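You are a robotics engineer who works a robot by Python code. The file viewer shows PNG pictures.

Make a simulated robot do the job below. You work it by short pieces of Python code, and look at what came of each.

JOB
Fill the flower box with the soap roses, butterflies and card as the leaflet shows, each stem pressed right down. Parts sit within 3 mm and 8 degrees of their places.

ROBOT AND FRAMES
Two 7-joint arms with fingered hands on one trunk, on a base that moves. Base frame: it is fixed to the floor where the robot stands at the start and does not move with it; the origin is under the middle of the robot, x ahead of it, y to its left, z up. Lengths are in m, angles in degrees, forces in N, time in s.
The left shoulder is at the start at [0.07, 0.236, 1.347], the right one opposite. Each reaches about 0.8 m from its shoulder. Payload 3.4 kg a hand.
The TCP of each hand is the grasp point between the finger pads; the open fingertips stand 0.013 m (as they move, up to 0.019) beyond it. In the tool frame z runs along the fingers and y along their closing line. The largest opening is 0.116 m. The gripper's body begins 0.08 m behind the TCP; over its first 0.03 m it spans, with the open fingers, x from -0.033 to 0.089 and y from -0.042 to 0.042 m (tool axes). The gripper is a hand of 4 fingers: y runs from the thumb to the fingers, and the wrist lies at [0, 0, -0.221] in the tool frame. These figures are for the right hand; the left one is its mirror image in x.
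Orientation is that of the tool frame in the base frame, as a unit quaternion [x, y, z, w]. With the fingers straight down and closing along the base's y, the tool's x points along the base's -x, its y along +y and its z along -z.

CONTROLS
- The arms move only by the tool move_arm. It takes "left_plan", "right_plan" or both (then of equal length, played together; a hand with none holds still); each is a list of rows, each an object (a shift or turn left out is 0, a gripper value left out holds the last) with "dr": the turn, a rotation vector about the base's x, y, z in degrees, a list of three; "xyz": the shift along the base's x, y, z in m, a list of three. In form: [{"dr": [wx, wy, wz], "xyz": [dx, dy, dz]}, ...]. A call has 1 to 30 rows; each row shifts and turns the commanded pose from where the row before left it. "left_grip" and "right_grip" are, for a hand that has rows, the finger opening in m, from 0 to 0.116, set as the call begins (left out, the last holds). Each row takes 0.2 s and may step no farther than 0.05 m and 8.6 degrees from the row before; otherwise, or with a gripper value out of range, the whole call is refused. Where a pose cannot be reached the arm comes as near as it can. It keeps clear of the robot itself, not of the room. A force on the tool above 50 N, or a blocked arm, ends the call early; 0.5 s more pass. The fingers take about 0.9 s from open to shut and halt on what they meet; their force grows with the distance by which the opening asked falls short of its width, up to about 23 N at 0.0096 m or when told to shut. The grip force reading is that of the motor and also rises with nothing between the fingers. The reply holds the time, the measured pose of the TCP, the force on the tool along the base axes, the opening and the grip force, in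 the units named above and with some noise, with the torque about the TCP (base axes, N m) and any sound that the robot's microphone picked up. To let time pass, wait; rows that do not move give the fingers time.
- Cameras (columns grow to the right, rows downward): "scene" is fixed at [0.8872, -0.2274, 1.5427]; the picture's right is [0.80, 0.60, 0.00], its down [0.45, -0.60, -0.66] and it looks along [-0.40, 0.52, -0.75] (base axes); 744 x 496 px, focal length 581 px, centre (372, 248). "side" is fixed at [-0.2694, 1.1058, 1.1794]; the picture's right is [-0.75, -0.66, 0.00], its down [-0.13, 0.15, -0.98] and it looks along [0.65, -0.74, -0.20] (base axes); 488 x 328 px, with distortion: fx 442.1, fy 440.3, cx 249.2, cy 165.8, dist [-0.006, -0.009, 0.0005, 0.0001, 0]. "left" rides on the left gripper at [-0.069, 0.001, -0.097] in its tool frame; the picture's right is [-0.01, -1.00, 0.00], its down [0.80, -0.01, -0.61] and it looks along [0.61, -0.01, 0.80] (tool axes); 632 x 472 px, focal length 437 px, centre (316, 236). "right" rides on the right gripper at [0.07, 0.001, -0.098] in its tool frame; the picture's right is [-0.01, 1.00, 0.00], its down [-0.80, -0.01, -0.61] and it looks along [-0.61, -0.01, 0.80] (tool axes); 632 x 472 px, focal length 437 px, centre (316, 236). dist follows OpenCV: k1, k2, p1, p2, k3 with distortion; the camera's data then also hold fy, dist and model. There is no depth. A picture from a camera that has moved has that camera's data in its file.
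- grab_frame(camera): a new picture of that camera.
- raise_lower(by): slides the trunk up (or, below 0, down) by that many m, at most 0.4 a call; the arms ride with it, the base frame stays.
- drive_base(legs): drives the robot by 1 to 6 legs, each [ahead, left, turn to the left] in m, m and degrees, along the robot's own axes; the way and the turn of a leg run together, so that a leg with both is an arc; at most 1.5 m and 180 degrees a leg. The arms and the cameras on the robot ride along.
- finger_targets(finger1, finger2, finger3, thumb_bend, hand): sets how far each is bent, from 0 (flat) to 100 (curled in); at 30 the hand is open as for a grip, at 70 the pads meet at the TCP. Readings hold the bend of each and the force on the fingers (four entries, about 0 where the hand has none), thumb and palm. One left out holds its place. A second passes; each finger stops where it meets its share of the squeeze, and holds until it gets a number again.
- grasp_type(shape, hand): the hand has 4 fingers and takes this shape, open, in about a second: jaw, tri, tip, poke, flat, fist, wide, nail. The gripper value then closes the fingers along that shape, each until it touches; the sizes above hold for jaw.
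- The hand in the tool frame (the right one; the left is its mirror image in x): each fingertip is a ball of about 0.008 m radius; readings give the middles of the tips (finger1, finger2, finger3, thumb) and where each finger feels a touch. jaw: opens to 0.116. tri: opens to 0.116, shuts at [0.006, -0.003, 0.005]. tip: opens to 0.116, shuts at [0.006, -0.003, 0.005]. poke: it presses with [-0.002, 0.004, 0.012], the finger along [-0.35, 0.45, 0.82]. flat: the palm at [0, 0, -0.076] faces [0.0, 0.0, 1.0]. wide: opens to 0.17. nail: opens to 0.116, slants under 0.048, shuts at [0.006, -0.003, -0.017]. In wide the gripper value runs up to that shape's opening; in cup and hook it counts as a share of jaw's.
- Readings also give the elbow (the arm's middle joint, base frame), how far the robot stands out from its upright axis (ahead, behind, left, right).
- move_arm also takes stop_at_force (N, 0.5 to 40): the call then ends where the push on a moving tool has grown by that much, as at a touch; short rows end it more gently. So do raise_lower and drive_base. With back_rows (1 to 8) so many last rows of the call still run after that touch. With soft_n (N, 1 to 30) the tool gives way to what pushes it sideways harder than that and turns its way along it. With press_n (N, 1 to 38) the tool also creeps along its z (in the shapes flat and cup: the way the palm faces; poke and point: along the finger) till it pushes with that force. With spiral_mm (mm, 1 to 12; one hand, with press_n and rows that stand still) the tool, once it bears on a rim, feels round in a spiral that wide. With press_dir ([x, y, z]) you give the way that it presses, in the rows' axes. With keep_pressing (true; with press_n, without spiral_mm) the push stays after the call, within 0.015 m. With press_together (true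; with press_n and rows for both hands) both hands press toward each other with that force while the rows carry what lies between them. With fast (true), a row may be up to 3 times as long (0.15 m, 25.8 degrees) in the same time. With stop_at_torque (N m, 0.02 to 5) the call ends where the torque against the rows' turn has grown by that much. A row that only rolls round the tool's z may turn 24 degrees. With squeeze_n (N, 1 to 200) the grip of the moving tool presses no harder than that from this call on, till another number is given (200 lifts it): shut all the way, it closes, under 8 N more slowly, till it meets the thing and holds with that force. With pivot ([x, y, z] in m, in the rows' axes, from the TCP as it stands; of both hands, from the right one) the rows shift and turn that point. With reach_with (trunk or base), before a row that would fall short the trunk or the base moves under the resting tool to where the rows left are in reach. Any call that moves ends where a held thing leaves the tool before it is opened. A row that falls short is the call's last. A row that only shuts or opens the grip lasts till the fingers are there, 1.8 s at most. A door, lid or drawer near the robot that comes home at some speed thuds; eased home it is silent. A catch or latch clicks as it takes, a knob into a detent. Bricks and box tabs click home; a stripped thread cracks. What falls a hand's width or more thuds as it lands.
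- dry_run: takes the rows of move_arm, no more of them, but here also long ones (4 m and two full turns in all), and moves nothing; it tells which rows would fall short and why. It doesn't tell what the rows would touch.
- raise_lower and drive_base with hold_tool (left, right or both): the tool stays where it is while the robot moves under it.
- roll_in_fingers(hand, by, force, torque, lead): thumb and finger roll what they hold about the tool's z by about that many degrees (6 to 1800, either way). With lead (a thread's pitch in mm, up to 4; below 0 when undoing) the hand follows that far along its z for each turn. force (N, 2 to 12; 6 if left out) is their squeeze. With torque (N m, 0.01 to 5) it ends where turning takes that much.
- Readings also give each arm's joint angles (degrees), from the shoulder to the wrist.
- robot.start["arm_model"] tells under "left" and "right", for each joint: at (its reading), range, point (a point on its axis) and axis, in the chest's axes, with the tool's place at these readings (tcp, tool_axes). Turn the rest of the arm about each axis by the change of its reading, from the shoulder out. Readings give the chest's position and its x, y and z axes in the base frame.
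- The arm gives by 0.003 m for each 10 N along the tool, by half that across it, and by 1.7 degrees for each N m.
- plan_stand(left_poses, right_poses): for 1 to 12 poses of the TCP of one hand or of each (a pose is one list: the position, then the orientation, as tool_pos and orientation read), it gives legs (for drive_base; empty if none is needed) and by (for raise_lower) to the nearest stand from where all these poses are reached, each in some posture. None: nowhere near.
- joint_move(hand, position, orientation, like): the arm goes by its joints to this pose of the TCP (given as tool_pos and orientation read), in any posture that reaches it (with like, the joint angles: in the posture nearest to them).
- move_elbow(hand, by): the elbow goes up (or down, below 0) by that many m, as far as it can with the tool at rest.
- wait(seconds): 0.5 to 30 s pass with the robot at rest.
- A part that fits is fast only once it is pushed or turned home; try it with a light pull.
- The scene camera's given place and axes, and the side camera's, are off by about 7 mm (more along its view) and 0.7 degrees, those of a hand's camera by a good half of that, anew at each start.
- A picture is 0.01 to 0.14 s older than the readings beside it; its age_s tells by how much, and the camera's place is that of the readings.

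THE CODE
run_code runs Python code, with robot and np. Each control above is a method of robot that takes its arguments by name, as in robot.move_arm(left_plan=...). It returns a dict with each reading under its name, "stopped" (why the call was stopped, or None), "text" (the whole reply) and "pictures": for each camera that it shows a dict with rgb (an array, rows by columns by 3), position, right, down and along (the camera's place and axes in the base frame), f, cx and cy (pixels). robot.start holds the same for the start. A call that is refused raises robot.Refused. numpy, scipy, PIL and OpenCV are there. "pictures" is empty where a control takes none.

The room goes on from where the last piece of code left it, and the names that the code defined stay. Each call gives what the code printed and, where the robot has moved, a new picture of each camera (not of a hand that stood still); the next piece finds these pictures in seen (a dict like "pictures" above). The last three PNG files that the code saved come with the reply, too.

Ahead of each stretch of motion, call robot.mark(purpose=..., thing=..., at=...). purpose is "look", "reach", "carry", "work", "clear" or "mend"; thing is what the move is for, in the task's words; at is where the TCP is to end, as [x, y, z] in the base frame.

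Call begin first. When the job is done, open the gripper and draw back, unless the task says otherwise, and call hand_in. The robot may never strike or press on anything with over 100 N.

Request:
begin()

```text
The code runs in /workdir/runs/start0.
time_s: 0.0
left_tool_pos: [0.3575, 0.2603, 1.0093]
left_orientation: [0.0, 1.0, -0.001, -0.001]
left_ft_force: [-0.7, 0.2, 0.7]
left_ft_torque: [0.01, -0.02, 0.0]
left_finger_gap: 0.116
left_grip_force: 0.1
left_shape: jaw
left_bend: [30.0, 30.0, 30.0, 30.0]
left_finger forces: [0.0, 0.0, 0.0, 0.0, 0.0, 0.1]
left_fingertips: [[-0.0189, 0.0663, 0.0046], [0.0192, 0.0661, 0.0044], [0.0194, -0.0658, 0.0049], [-0.0194, -0.066, 0.0045]]
left_joint angles: [17.0, 61.7, -33.6, 127.6, -119.9, 95.7, -41.5]
left_elbow: [0.1347, 0.4674, 1.2136]
right_tool_pos: [0.5373, -0.0212, 0.9868]
right_orientation: [0.0, 1.0, 0.0, -0.001]
right_ft_force: [-0.2, 0.3, 0.3]
right_ft_torque: [0.03, 0.03, -0.04]
right_finger_gap: 0.1159
right_grip_force: 0.1
right_shape: jaw
right_bend: [30.0, 30.0, 30.0, 30.0]
right_finger forces: [0.1, 0.0, 0.0, 0.0, 0.0, 0.1]
right_fingertips: [[0.0192, 0.0657, 0.0052], [-0.0191, 0.0662, 0.0052], [-0.0193, -0.0662, 0.005], [0.0191, -0.066, 0.0053]]
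right_joint angles: [50.0, -1.8, -45.8, 59.7, 32.6, -98.6, -50.1]
right_elbow: [0.2924, -0.2078, 1.1879]
trunk travel left (down, up): [-0.853, 0.087]
robot x, y, heading: [-0.0011, -0.0005, 0.1]
stands out: [0.587, 0.263, 0.547, 0.298]
chest position: [0.0038, 0.0013, 1.3472]
chest axes: [[1.0, 0.0, -0.0026], [0.0, 1.0, -0.0012], [0.0026, 0.0012, 1.0]]
at 0 s; pictures: scene, right, left, side
```

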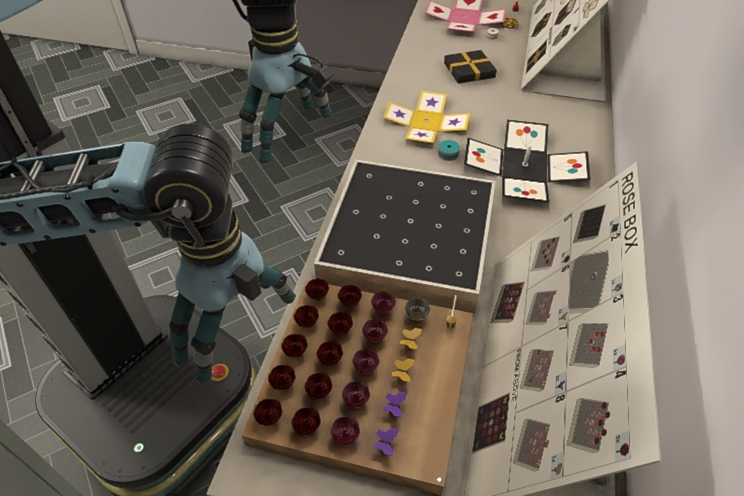

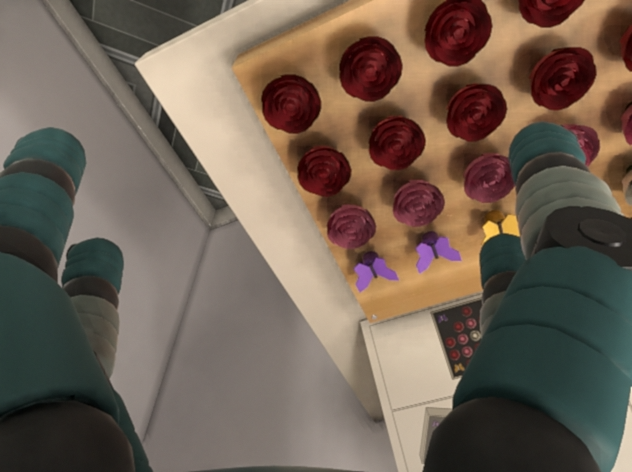

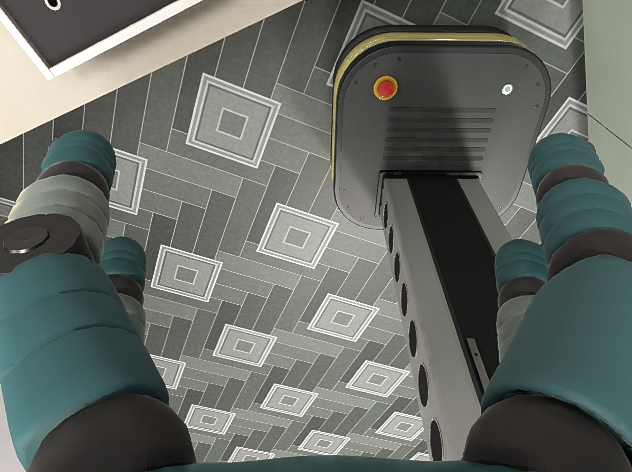

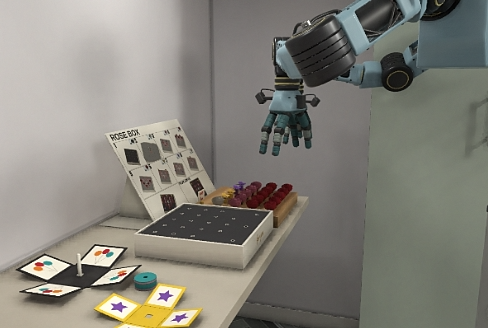

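```python
import numpy as np, cv2, json
from PIL import Image
S=robot.start
print(S.keys())
for k,p in S['pictures'].items():
    print(k,{a:(b if a!='rgb' else b.shape) for a,b in p.items()})
print(S['arm_model'])
def save(img,name,box=None,s=3):
    if box is not None:
        x0,y0,x1,y1=box; img=img[y0:y1,x0:x1]
    im=Image.fromarray(np.ascontiguousarray(img)); im=im.resize((int(im.width*s),int(im.height*s)),Image.LANCZOS); im.save(name)
sc=S['pictures']['scene']['rgb']
save(sc,'a.png',(450,150,680,496),4)
save(sc,'b.png',(230,140,520,496),4)
save(S['pictures']['side']['rgb'],'c.png',(90,100,320,290),5)
```

```text
dict_keys(['stopped', 'text', 'time_s', 'left_tool_pos', 'left_orientation', 'left_ft_force', 'left_ft_torque', 'left_finger_gap', 'left_grip_force', 'left_shape', 'left_bend', 'left_finger forces', 'left_fingertips', 'left_joint angles', 'left_elbow', 'right_tool_pos', 'right_orientation', 'right_ft_force', 'right_ft_torque', 'right_finger_gap', 'right_grip_force', 'right_shape', 'right_bend', 'right_finger forces', 'right_fingertips', 'right_joint angles', 'right_elbow', 'trunk travel left (down, up)', 'robot x, y, heading', 'stands out', 'chest position', 'chest axes', 'pictures', 'arm_model'])
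scene {'position': array([ 0.8872, -0.2274,  1.5427]), 'right': array([0.7974, 0.6035, 0.    ]), 'down': array([ 0.4546, -0.6007, -0.6576]), 'along': array([-0.3968,  0.5244, -0.7534]), 'f': 581.0, 'cx': 372.0, 'cy': 248.0, 'age_s': 0.086, 'rgb': (496, 744, 3)}
right {'position': array([ 0.4691, -0.0227,  1.0833]), 'right': array([ 0.0083,  1.    , -0.0011]), 'down': array([ 0.7961, -0.0059,  0.6052]), 'along': array([ 0.6052, -0.0058, -0.7961]), 'f': 436.8, 'cx': 316.0, 'cy': 236.0, 'age_s': 0.025, 'rgb': (472, 632, 3)}
left {'position': array([0.4265, 0.2601, 1.108 ]), 'right': array([ 9.6e-03, -1.0e+00,  4.0e-04]), 'down': array([-0.7941, -0.0073,  0.6078]), 'along': array([-0.6077, -0.0062, -0.7941]), 'f': 436.8, 'cx': 316.0, 'cy': 236.0, 'age_s': 0.037, 'rgb': (472, 632, 3)}
side {'position': array([-0.2694,  1.1058,  1.1794]), 'right': array([-0.7523, -0.6588,  0.    ]), 'down': array([-0.1328,  0.1516, -0.9795]), 'along': array([ 0.6453, -0.7369, -0.2016]), 'f': 442.1, 'cx': 249.2, 'cy': 165.8, 'fy': 440.3, 'dist': array([-0.006 , -0.009 ,  0.0005,  0.0001,  0.    ]), 'model': 'radial', 'age_s': 0.057, 'rgb': (328, 488, 3)}
{'left': {'at': [16.95, 61.73, -33.59, 127.61, -119.9, 95.68, -41.5], 'range': [[-66.0, 170.0], [-23.0, 147.0], [-147.0, 147.0], [2.0, 144.0], [-164.0, 164.0], [-115.0, 115.0], [-172.0, 172.0]], 'point': [[0.0666, 0.1676, 0.0005], [0.0666, 0.2345, 0.0005], [0.078, 0.3068, -0.0365], [0.1316, 0.468, -0.1293], [0.2152, 0.4111, -0.1337], [0.3513, 0.2573, -0.1129], [0.3515, 0.2573, -0.1679]], 'axis': [[0.0, -1.0, -0.0012], [0.9558, -0.0003, 0.294], [-0.1393, -0.8812, 0.4517], [-0.313, -0.3936, -0.8644], [-0.6593, 0.7452, -0.1005], [0.7487, 0.6629, 0.0038], [-0.0039, -0.0014, 1.0]], 'slides': [False, False, False, False, False, False, False], 'tcp':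 [0.3521, 0.2576, -0.3344], 'tool_axes': [[-1.0, -0.0003, -0.0039], [-0.0003, 1.0, 0.0014], [0.0039, 0.0014, -1.0]]}, 'right': {'at': [50.0, -1.84, -45.75, 59.74, 32.64, -98.6, -50.1], 'range': [[-66.0, 170.0], [-23.0, 147.0], [-147.0, 147.0], [2.0, 144.0], [-164.0, 164.0], [-115.0, 115.0], [-172.0, 172.0]], 'point': [[0.0666, -0.1708, 0.0001], [0.0666, -0.2377, 0.0], [0.1295, -0.235, -0.0526], [0.2887, -0.2082, -0.1594], [0.3751, -0.1561, -0.1683], [0.5315, -0.0252, -0.1367], [0.5317, -0.0251, -0.1917]], 'axis': [[0.0, -1.0, -0.0012], [-0.6409, 0.0009, -0.7676], [0.7672, 0.0329, -0.6405], [0.4763, -0.698, 0.5347], [0.7576, 0.6344, 0.1533], [0.6417, -0.7669, 0.0021], [0.0043, 0.0008, -1.0]], 'slides': [False, False, False, False, False, False, False], 'tcp': [0.5324, -0.025, -0.3581], 'tool_axes': [[-1.0, -0.0004, -0.0043], [-0.0004, 1.0, 0.0008], [0.0043, 0.0008, -1.0]]}}
at 0 s; pictures: a.png, b.png, c.png
```

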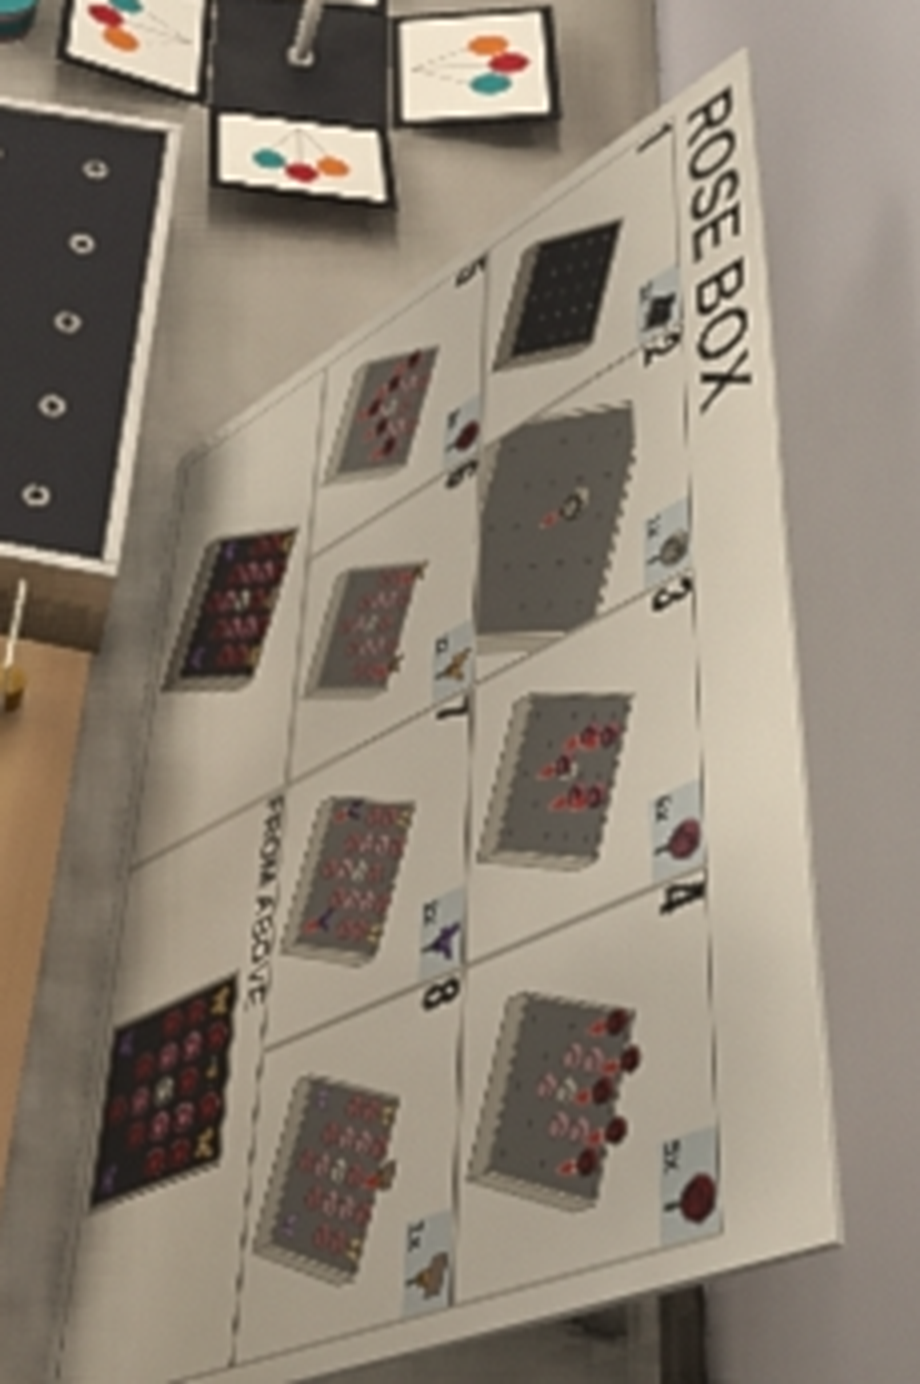

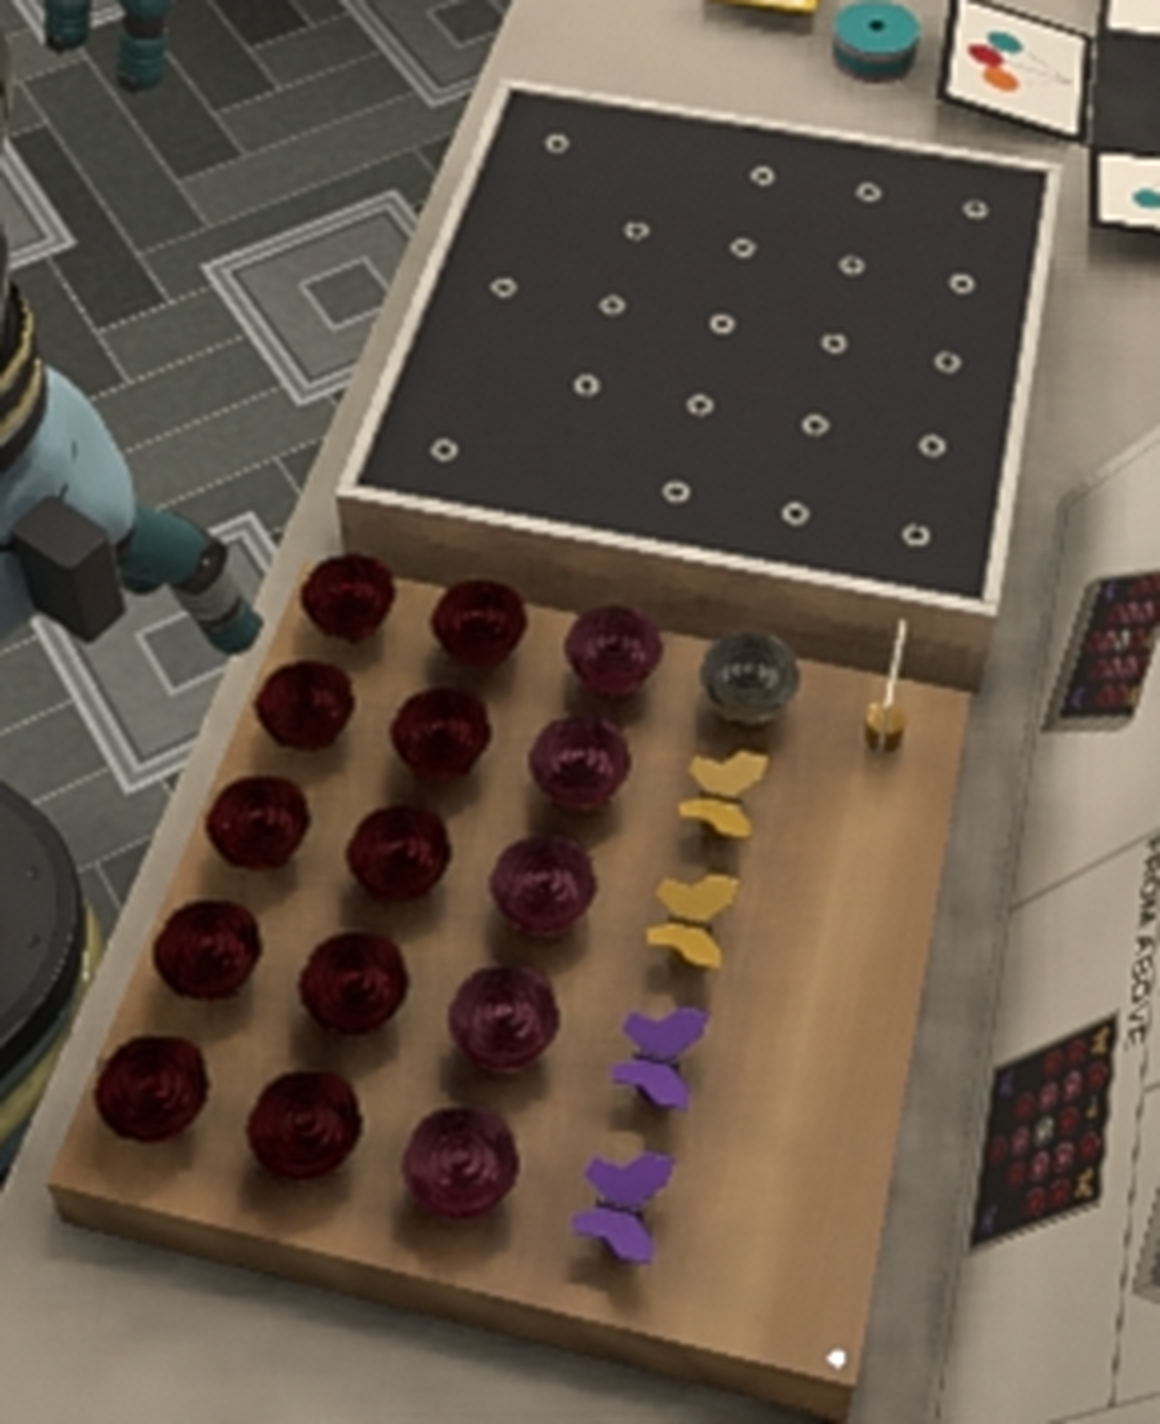

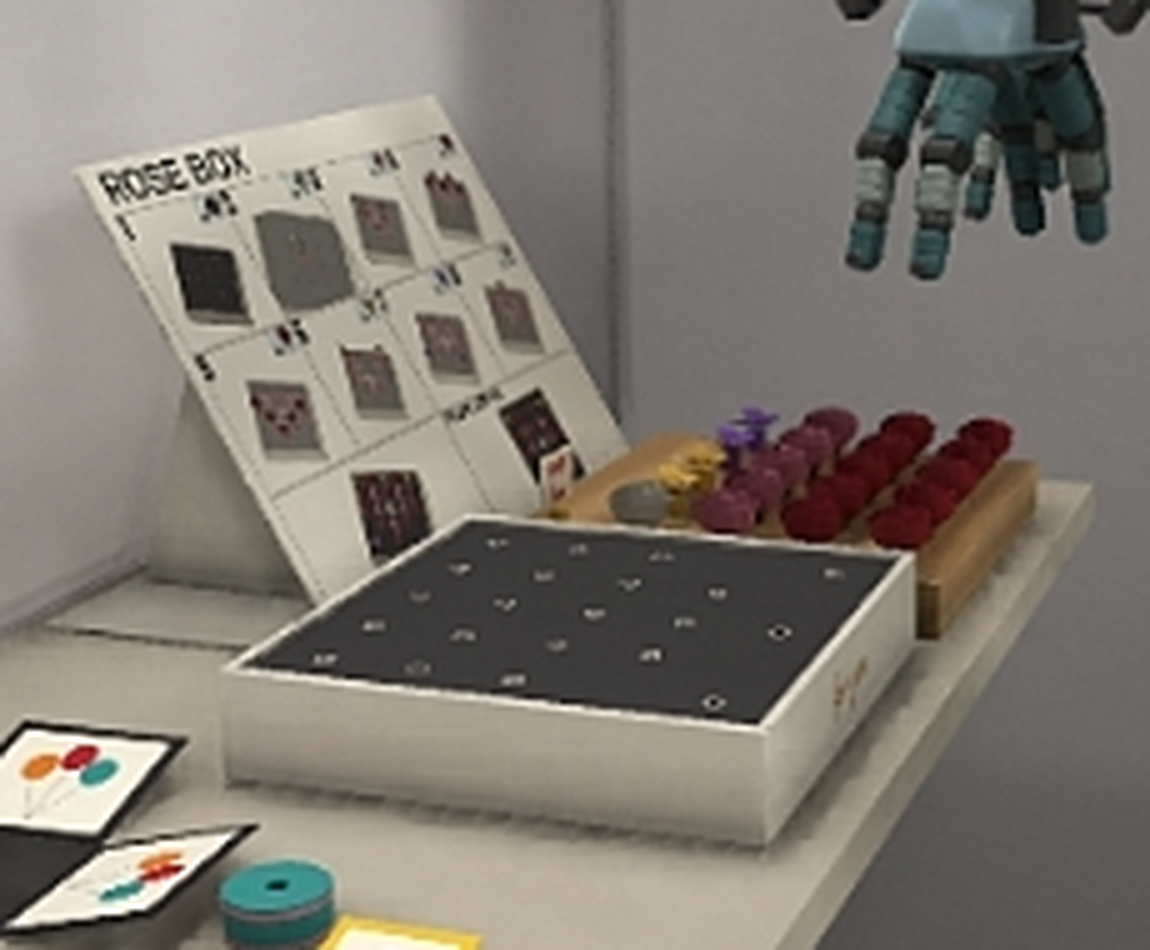

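```python
def grab(cam,n=1):
    ims=[];p=None
    for i in range(n):
        r=robot.grab_frame(camera=cam)
        p=r['pictures'][cam]
        ims.append(p['rgb'].astype(np.float32))
    p=dict(p); p['rgb']=np.clip(np.mean(ims,0)+0.5,0,255).astype(np.uint8); p['frgb']=np.mean(ims,0)
    return p
r=robot.grab_frame(camera='scene'); print(r.keys(), r['text'])
SC0=grab('scene',10); SD0=grab('side',10); R0=grab('right',6); L0=grab('left',3)
save(SC0['rgb'],'a.png',(450,150,680,496),4)
save(R0['rgb'],'b.png',None,2)
save(SC0['rgb'],'c.png',None,2)
```

```text
dict_keys(['stopped', 'text', 'taken', 'pictures']) taken
at 0 s; pictures: a.png, b.png, c.png
```

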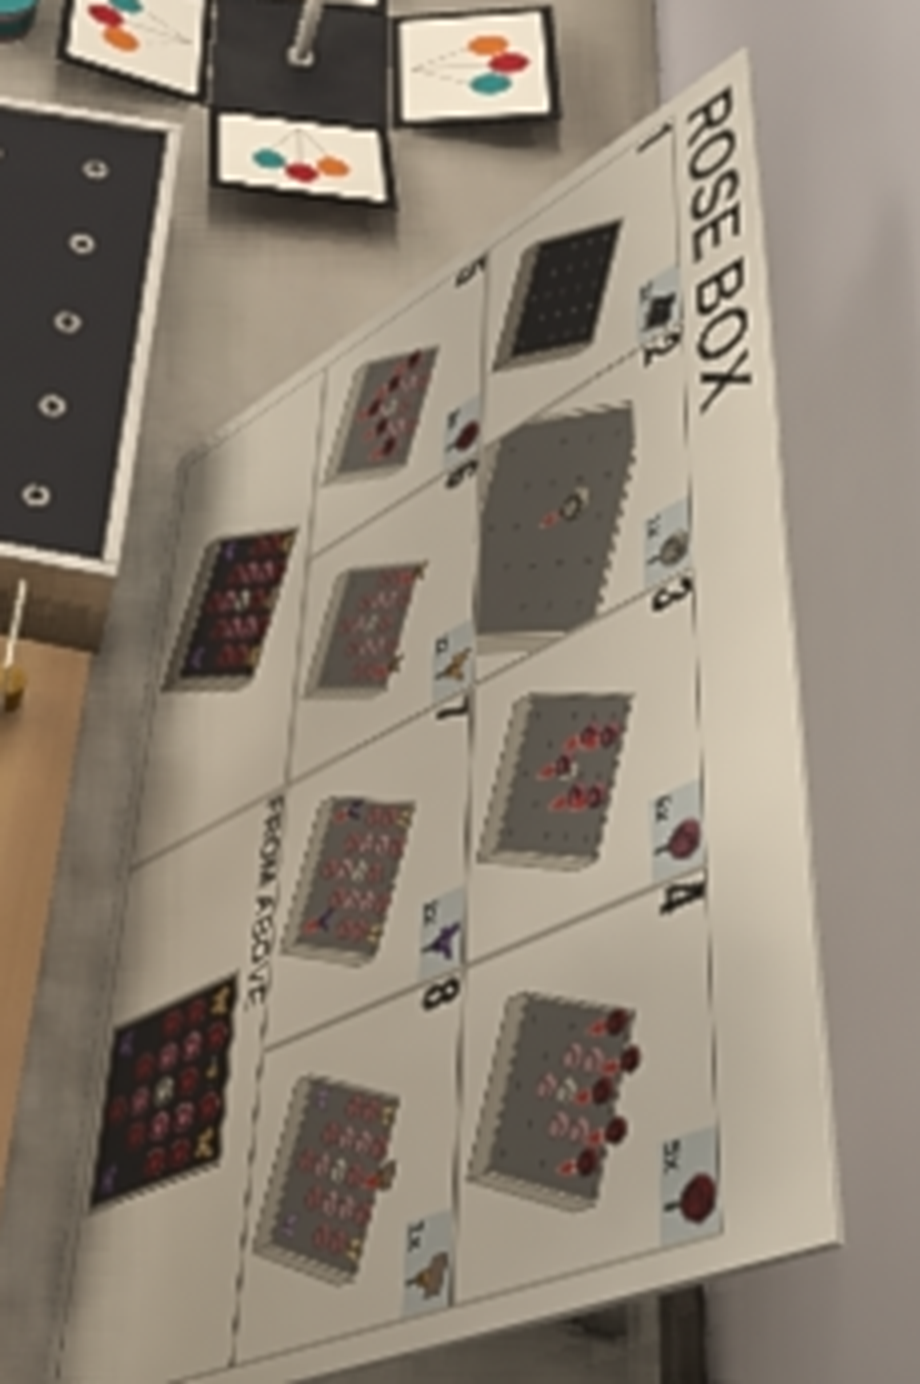

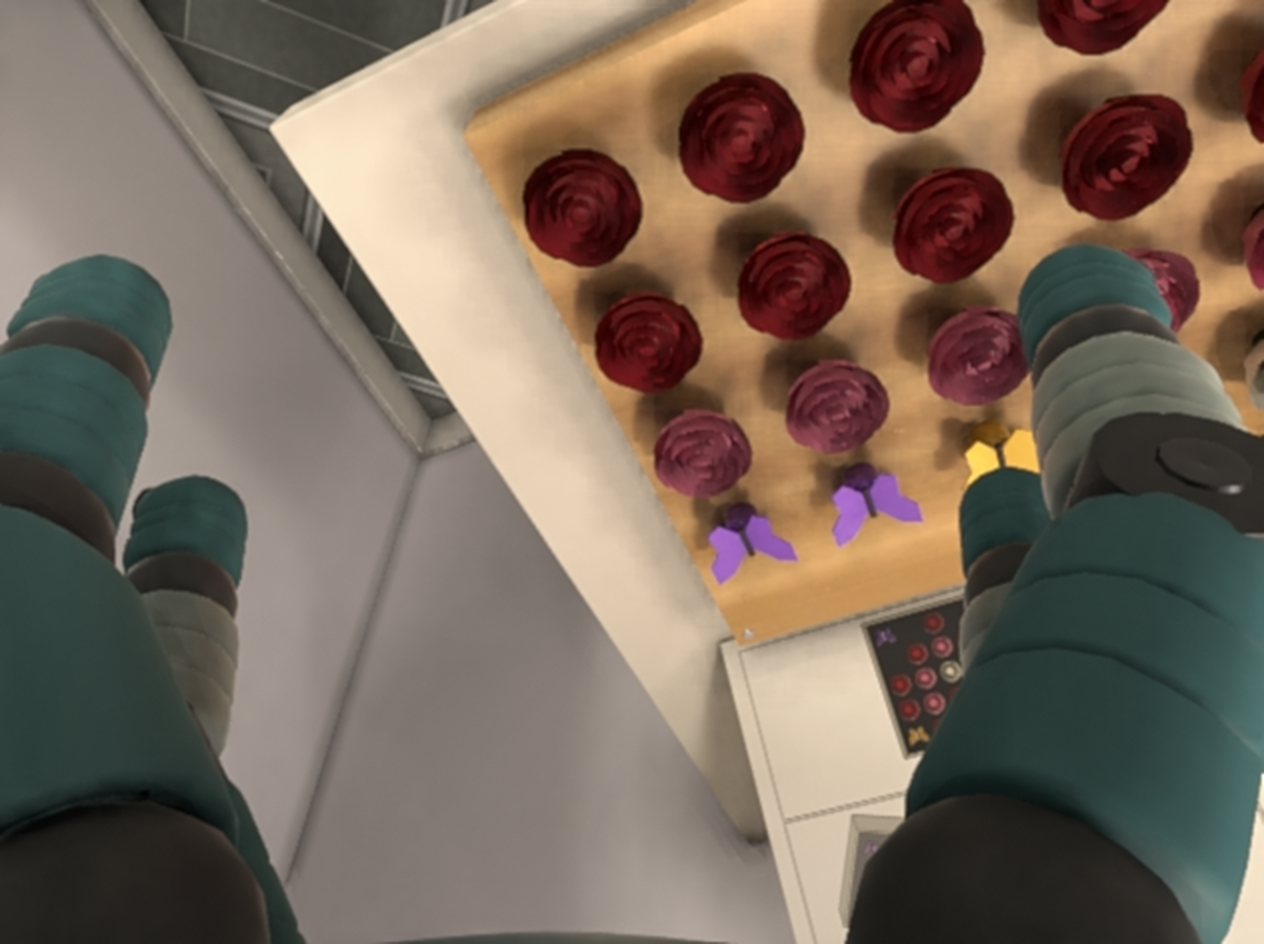

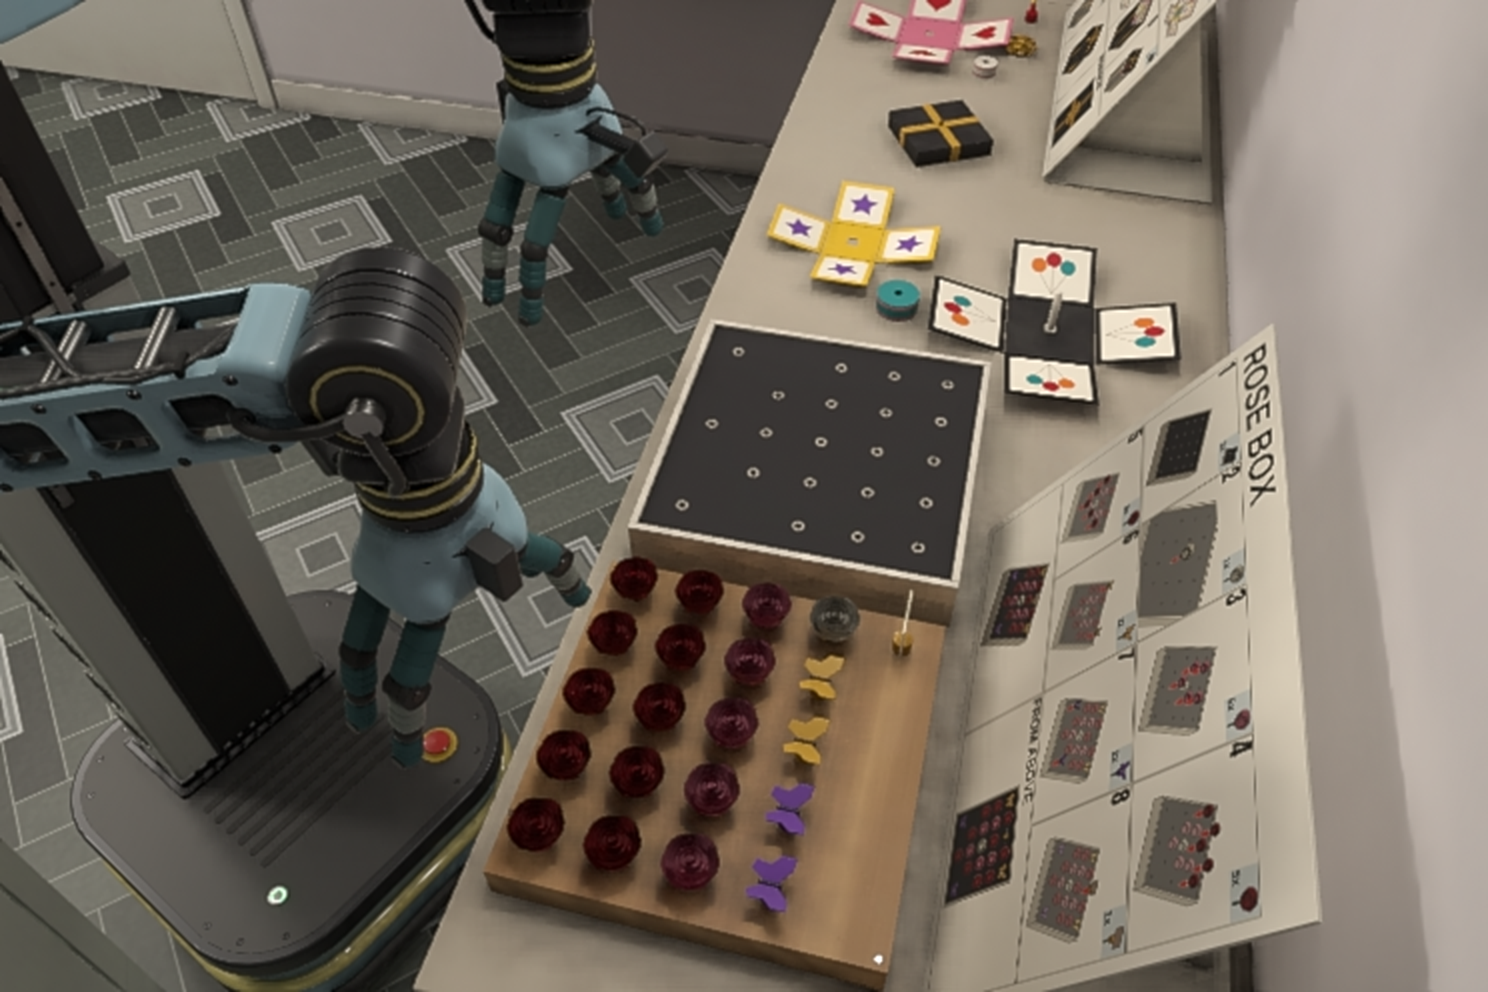

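```python
src=np.array([(672,120),(721,1232),(234,1364),(326,370)],np.float32)/4+np.array([450,150],np.float32)-0.5
W,H=1400,700
dst=np.array([(50,120),(50+W,120),(50+W,120+H),(50,120+H)],np.float32)
Hm=cv2.getPerspectiveTransform(src,dst)
img=SC0['frgb']
img=np.clip((img/255)**0.7*255*1.1,0,255).astype(np.uint8)
out=cv2.warpPerspective(img,Hm,(1500,1220),flags=cv2.INTER_CUBIC)
Image.fromarray(out).save('a.png')
save(R0['rgb'],'b.png',(400,280,500,400),8)
save(SD0['rgb'],'c.png',(90,100,320,290),6)
```

```text
at 0 s; pictures: a.png, b.png, c.png
```

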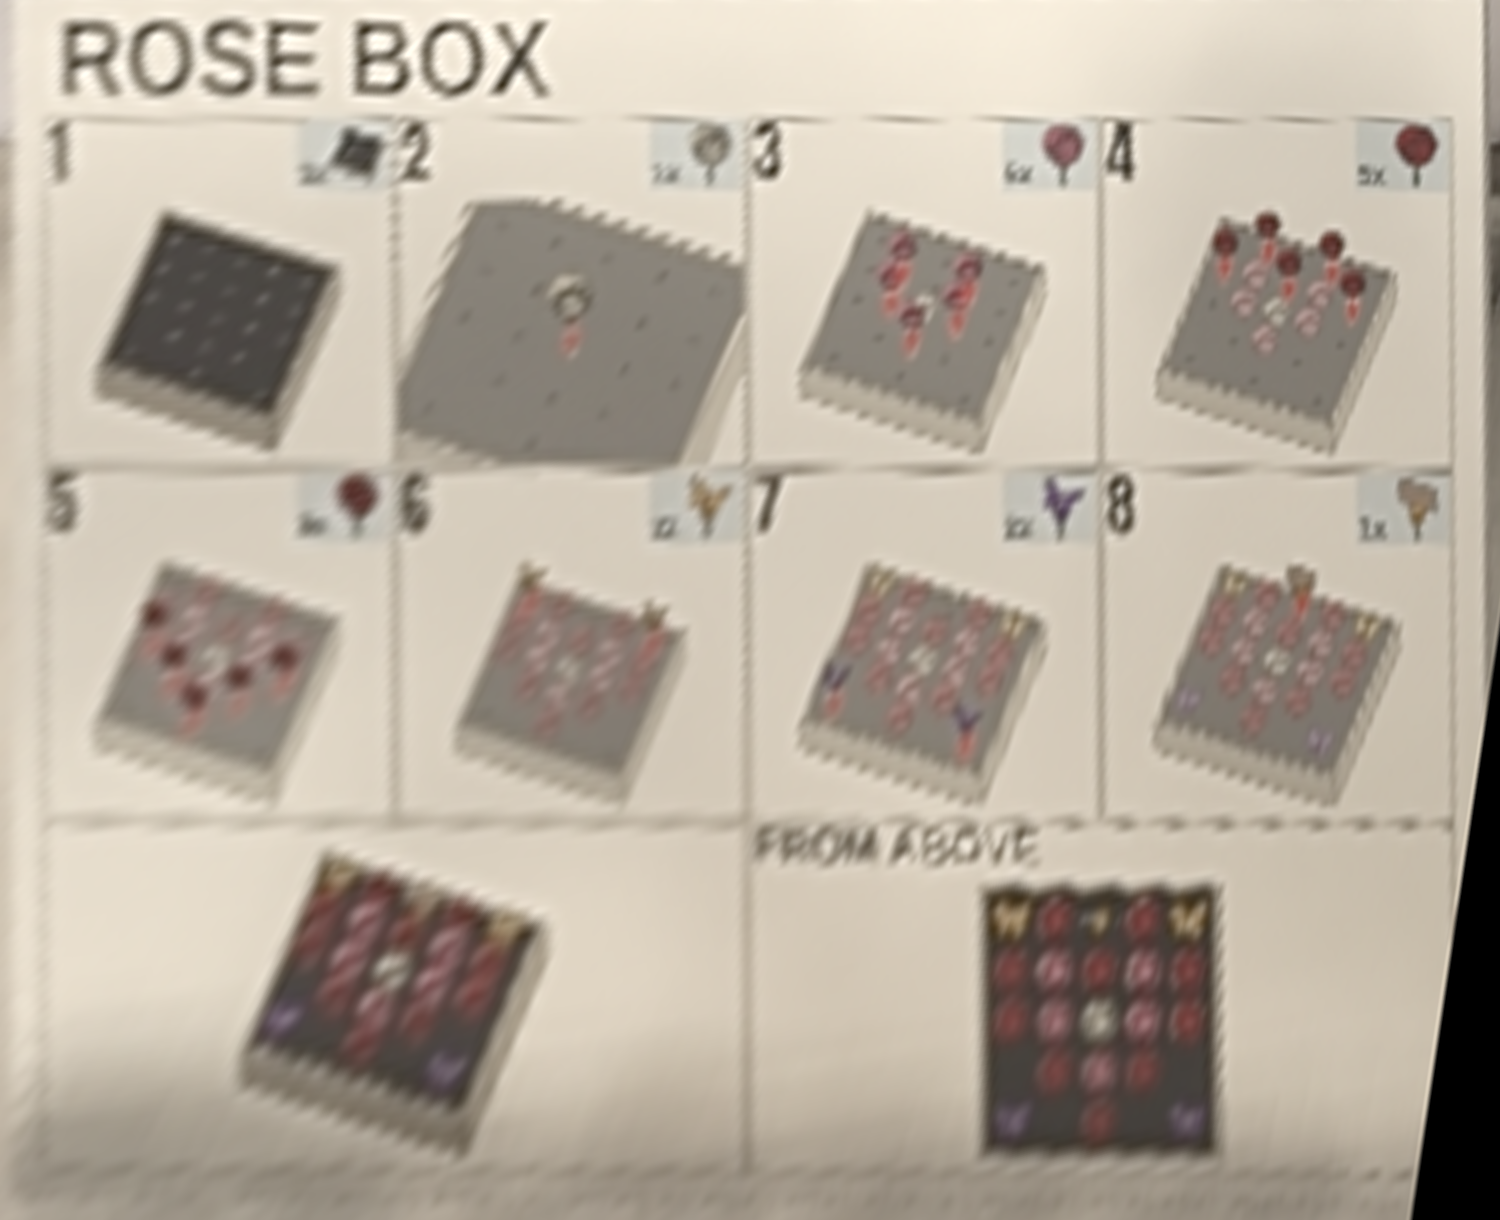

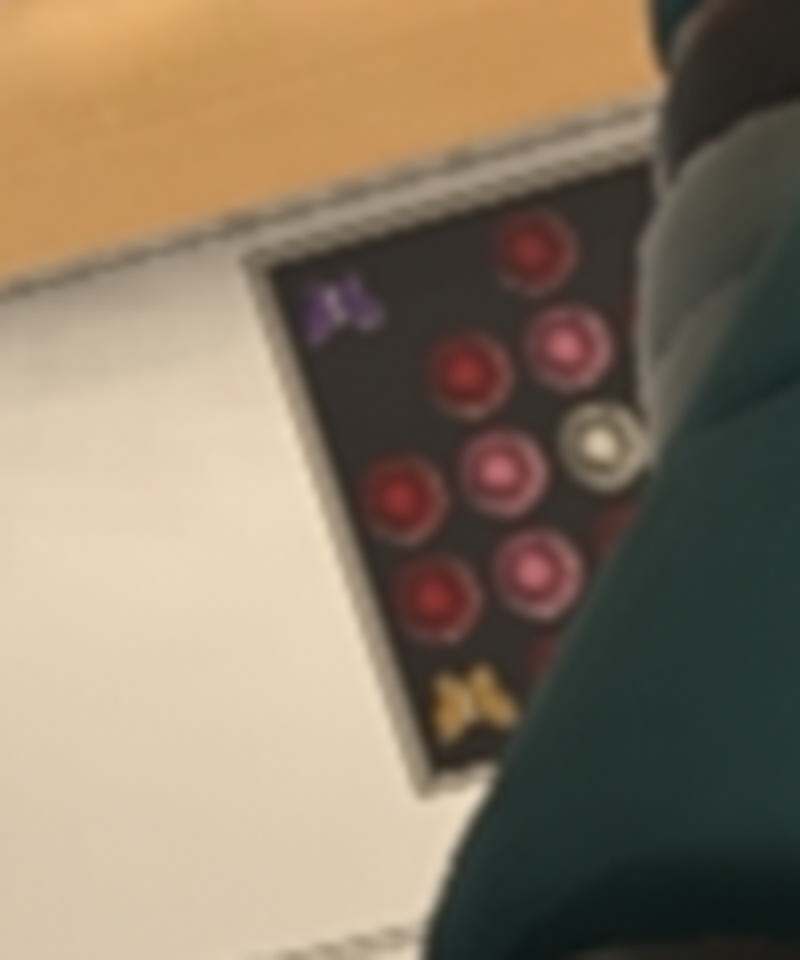

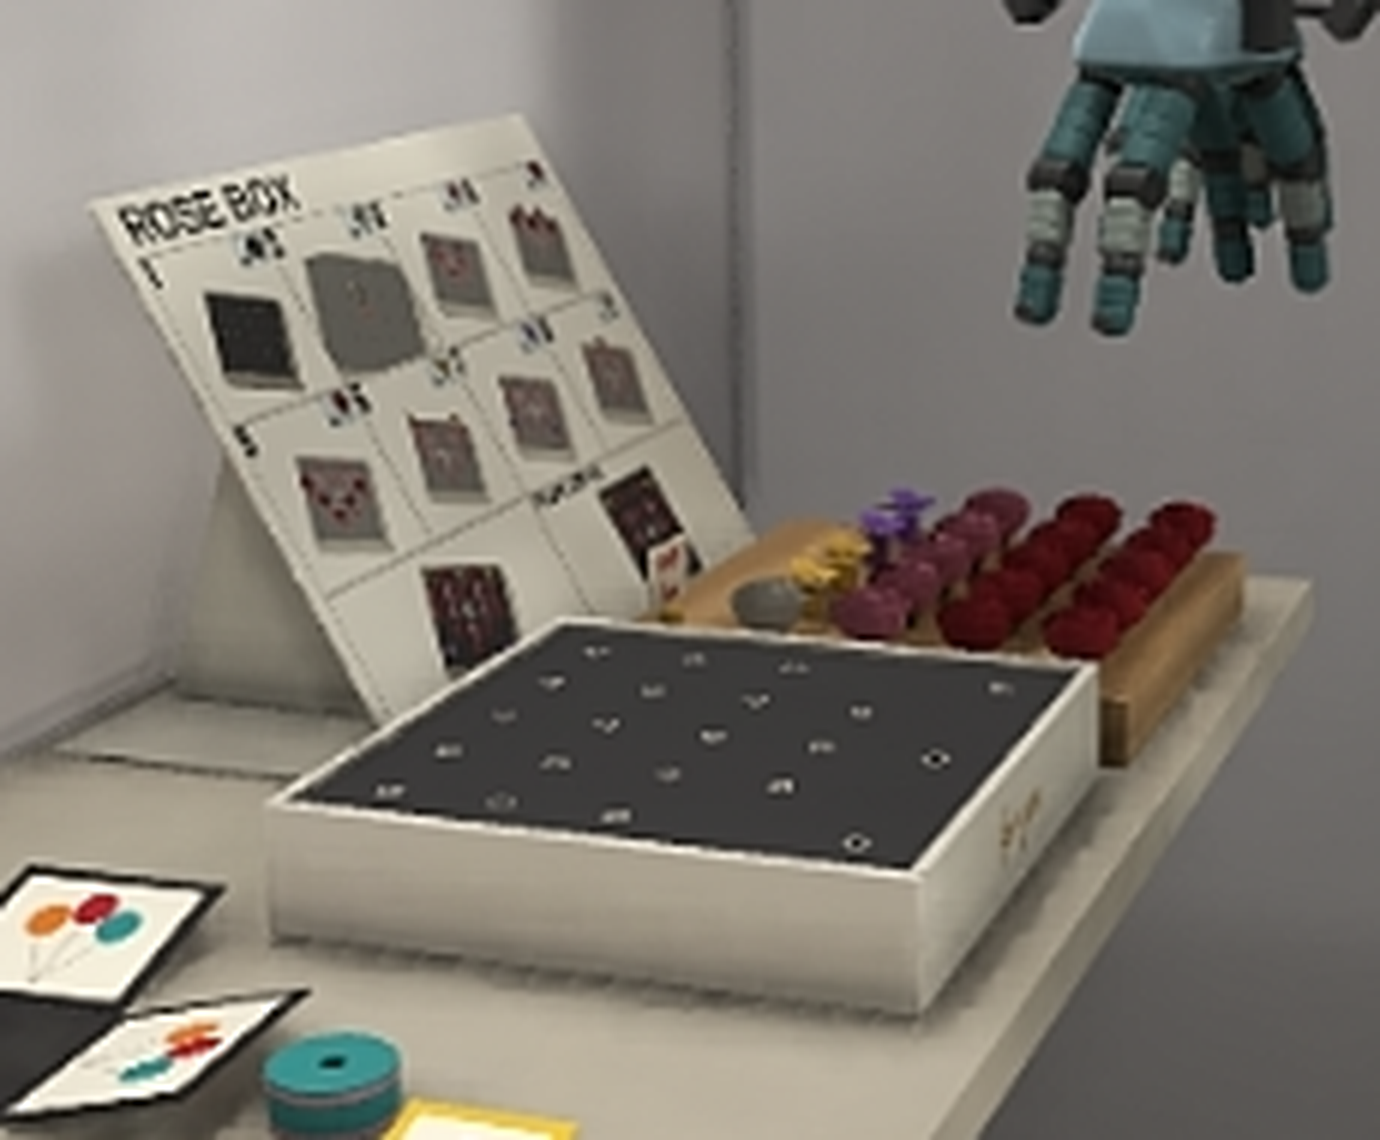

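```python
from scipy.optimize import least_squares
from scipy.spatial.transform import Rotation as Rot
def camR(p): return np.array([p['right'],p['down'],p['along']],float)
def proj(p,X):
    X=np.atleast_2d(X); c=(X-p['position'])@camR(p).T
    x=c[:,0]/c[:,2]; y=c[:,1]/c[:,2]
    if 'dist' in p:
        k1,k2,p1,p2,k3=p['dist']; r2=x*x+y*y; d=1+k1*r2+k2*r2*r2+k3*r2**3
        x,y=x*d+2*p1*x*y+p2*(r2+2*x*x), y*d+p1*(r2+2*y*y)+2*p2*x*y
    return np.stack([p['cx']+p['f']*x,p['cy']+p.get('fy',p['f'])*y],1)
def ray(p,uv):
    x=(uv[0]-p['cx'])/p['f']; y=(uv[1]-p['cy'])/p.get('fy',p['f'])
    if 'dist' in p:
        K=np.array([[p['f'],0,p['cx']],[0,p['fy'],p['cy']],[0,0,1]])
        x,y=cv2.undistortPoints(np.array([[uv]],float),K,np.array(p['dist']))[0,0]
    d=camR(p).T@np.array([x,y,1]); return d/np.linalg.norm(d)
def onz(p,uv,z):
    d=ray(p,uv); return p['position']+d*(z-p['position'][2])/d[2]
def tri(obs):
    A=np.zeros((3,3));b=np.zeros(3)
    for p,uv in obs:
        d=ray(p,uv);M=np.eye(3)-np.outer(d,d);A+=M;b+=M@p['position']
    X=np.linalg.solve(A,b)
    return X,[float(np.linalg.norm(np.cross(X-p['position'],ray(p,uv)))) for p,uv in obs]
# holes: (row from far, col from left as seen by robot)
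hs={(4,0):(557,143),(2,0):(762,176),(1,0):(868,191),(0,0):(975,208),
(3,1):(637,231),(2,1):(742,247),(1,1):(851,265),(0,1):(961,283),
(4,2):(503,287),(3,2):(612,305),(2,2):(721,323),(1,2):(833,343),(0,2):(947,361),
(3,3):(586,385),(2,3):(699,404),(1,3):(815,425),(0,3):(932,445),
(4,4):(443,449),(2,4):(676,491),(1,4):(795,513),(0,4):(916,534)}
hd={(0,0):(390,791),(1,0):(502,802),(2,0):(616,816),(4,0):(856,842),(0,1):(448,751),(1,1):(555,762),(2,1):(667,773),(3,1):(780,785),
(0,2):(503,715),(1,2):(606,724),(2,2):(712,736),(3,2):(821,746),(4,2):(935,758),(0,3):(551,682),(1,3):(652,691),(2,3):(755,701),(3,3):(861,711),
(0,4):(596,652),(1,4):(694,659),(2,4):(794,666),(4,4):(1001,687)}
def centroid(img,uv,r):
    g=img.mean(2); u,v=uv
    for it in range(4):
        yy,xx=np.mgrid[int(round(v))-r-1:int(round(v))+r+2,int(round(u))-r-1:int(round(u))+r+2]
        w=g[yy,xx]; m=((xx-u)**2+(yy-v)**2)<=r*r
        bg=np.median(w[~m]); ww=np.clip(w-bg-5,0,None)*m
        u,v=(ww*xx).sum()/ww.sum(),(ww*yy).sum()/ww.sum()
    return np.array([u,v])
HS={k:centroid(SC0['frgb'],(v[0]/4+230-.5,v[1]/4+140-.5),6) for k,v in hs.items()}
HD={k:np.array((v[0]/6+90-.5,v[1]/6+100-.5)) for k,v in hd.items()}
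for k in sorted(HS):
    X,e=tri([(SC0,HS[k]),(SD0,HD[k])]); print(k,HS[k].round(2),X.round(4),np.round(e,4))
```

```text
(0, 0) [473.41 192.09] [0.5669 0.4989 0.8115] [0.0021 0.0021]
(0, 1) [470.   210.34] [0.5863 0.4544 0.8121] [0.0019 0.0019]
(0, 2) [466.4  230.12] [0.6059 0.4093 0.8122] [0.002 0.002]
(0, 3) [462.69 250.91] [0.6256 0.3652 0.8124] [0.0017 0.0017]
(0, 4) [458.62 273.5 ] [0.6455 0.3207 0.812 ] [0.0013 0.0013]
(1, 0) [446.7 187.6] [0.5218 0.4789 0.8122] [0.0023 0.0023]
(1, 1) [442.43 206.01] [0.5416 0.4343 0.8122] [0.0018 0.0018]
(1, 2) [438.12 225.39] [0.5614 0.3892 0.8128] [0.0019 0.0019]
(1, 3) [433.25 245.66] [0.5803 0.3452 0.8128] [0.0017 0.0017]
(1, 4) [428.28 267.9 ] [0.6004 0.3003 0.813 ] [0.0014 0.0014]
(2, 0) [420.24 183.4 ] [0.4765 0.4594 0.8119] [0.0023 0.0023]
(2, 1) [415.27 201.53] [0.4965 0.414  0.8126] [0.0021 0.0021]
(2, 2) [410.03 220.54] [0.516  0.3699 0.8125] [0.0018 0.0018]
(2, 3) [404.56 240.69] [0.5355 0.3253 0.8128] [0.0019 0.0019]
(2, 4) [398.67 262.49] [0.5559 0.2799 0.8139] [0.0016 0.0016]
(3, 1) [388.65 197.14] [0.4516 0.3943 0.8126] [0.0023 0.0023]
(3, 2) [382.65 215.85] [0.4713 0.35   0.8129] [0.0019 0.0019]
(3, 3) [376.2  235.75] [0.4904 0.3054 0.8129] [0.0021 0.0021]
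(4, 0) [368.7  175.19] [0.3864 0.4196 0.8123] [0.0027 0.0027]
(4, 2) [355.51 211.35] [0.426  0.3299 0.8127] [0.0024 0.0024]
(4, 4) [340.66 252.01] [0.4654 0.2407 0.8133] [0.002 0.002]
at 0 s; pictures: none, as the robot has not moved
```

```python
def sb(x,y): return np.array((x/4+230-.5,y/4+140-.5))   # from crop b
def sr(x,y): return np.array((x/2-.5,y/2-.5))
def sd(x,y): return np.array((x/6+90-.5,y/6+100-.5))
pairs={'red r4c4':(sb(152,1086),sr(582,207)),'red r4c3':(sb(207,948),sr(741,136)),'red r4c2':(sb(257,822),sr(916,62)),
'red r3c4':(sb(305,1124),sr(648,342)),'red r3c3':(sb(354,982),sr(793,285)),'red r3c2':(sb(398,853),sr(953,224)),'red r3c1':(sb(441,734),sr(1126,156)),
'pink c4':(sb(461,1162),sr(702,452)),'pink c3':(sb(504,1018),sr(837,405)),
'rack near right corner':(sb(49,1185),sr(465,128)),'rack far right corner':(sb(855,1385),sr(738,645)),'white dot':(sb(836,1357),sr(748,633)),
'table corner':(np.array((208,494.)),sr(271,127))}
th=np.radians(23.9); U=np.array([np.cos(th),np.sin(th),0]); V=np.array([-np.sin(th),np.cos(th),0])
for k,(a,b) in pairs.items():
    X,e=tri([(SC0,a),(R0,b)]); print(k,X.round(4),np.round(e,4),'uv',round(X@U,4),round(X@V,4))
for k,(a,b) in {'box near left top':(sb(507,83),sd(920,874)),'box far left top':(sb(1061,166),sd(268,800)),'box near right top':(sb(337,492),sd(1100,664)),'box far right top':(sb(997,612),sd(560,617)),
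  'rack near right':(sb(49,1185),sd(1243,556)),'silver':(sb(750,678),sd(768,601)),'red r4c0':(sb(348,597),sd(1081,629))}.items():
    X,e=tri([(SC0,a),(SD0,b)]); print(k,X.round(4),np.round(e,4),'uv',round(X@U,4),round(X@V,4))
save(R0['rgb'],'a.png',(240,20,560,330),4)
save(SD0['rgb'],'b.png',None,3)
save(L0['rgb'],'c.png',None,2)
```

```text
red r4c4 [ 0.5678 -0.038   0.8181] [0.0017 0.0017] uv 0.5037 -0.2648
red r4c3 [0.5471 0.0104 0.8171] [0.0021 0.0021] uv 0.5044 -0.2121
red r4c2 [0.5271 0.0586 0.8168] [0.0021 0.0021] uv 0.5056 -0.1599
red r3c4 [ 0.6164 -0.017   0.8158] [0.0021 0.0021] uv 0.5567 -0.2653
red r3c3 [0.5958 0.0315 0.8153] [0.0025 0.0025] uv 0.5575 -0.2126
red r3c2 [0.5753 0.0802 0.8147] [0.0023 0.0023] uv 0.5584 -0.1598
red r3c1 [0.5549 0.1297 0.8125] [0.0027 0.0027] uv 0.5598 -0.1062
pink c4 [0.6651 0.0041 0.8137] [0.0025 0.0025] uv 0.6098 -0.2658
pink c3 [0.6447 0.053  0.8129] [0.0025 0.0025] uv 0.6109 -0.2127
rack near right corner [ 0.552  -0.0768  0.7894] [0.0017 0.0017] uv 0.4736 -0.2939
rack far right corner [0.8035 0.0297 0.7879] [0.003 0.003] uv 0.7466 -0.2984
white dot [0.794  0.0337 0.7883] [0.0027 0.0027] uv 0.7396 -0.2909
table corner [ 0.5598 -0.1527  0.7582] [0.0014 0.0014] uv 0.4499 -0.3664
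box near left top [0.3425 0.435  0.8156] [0.0046 0.0046] uv 0.4894 0.2589
box far left top [0.5851 0.5437 0.8159] [0.0022 0.0022] uv 0.7552 0.2601
box near right top [0.4463 0.1944 0.8169] [0.0025 0.0025] uv 0.4868 -0.0031
box far right top [0.6916 0.3035 0.8165] [0.0016 0.0016] uv 0.7552 -0.0027
rack near right [ 0.5548 -0.0764  0.794 ] [0.0002 0.0002] uv 0.4763 -0.2946
silver [0.6329 0.2197 0.8173] [0.0013 0.0013] uv 0.6677 -0.0556
red r4c0 [0.4859 0.1569 0.8174] [0.0014 0.0014] uv 0.5078 -0.0534
at 0 s; pictures: a.png, b.png, c.png
```

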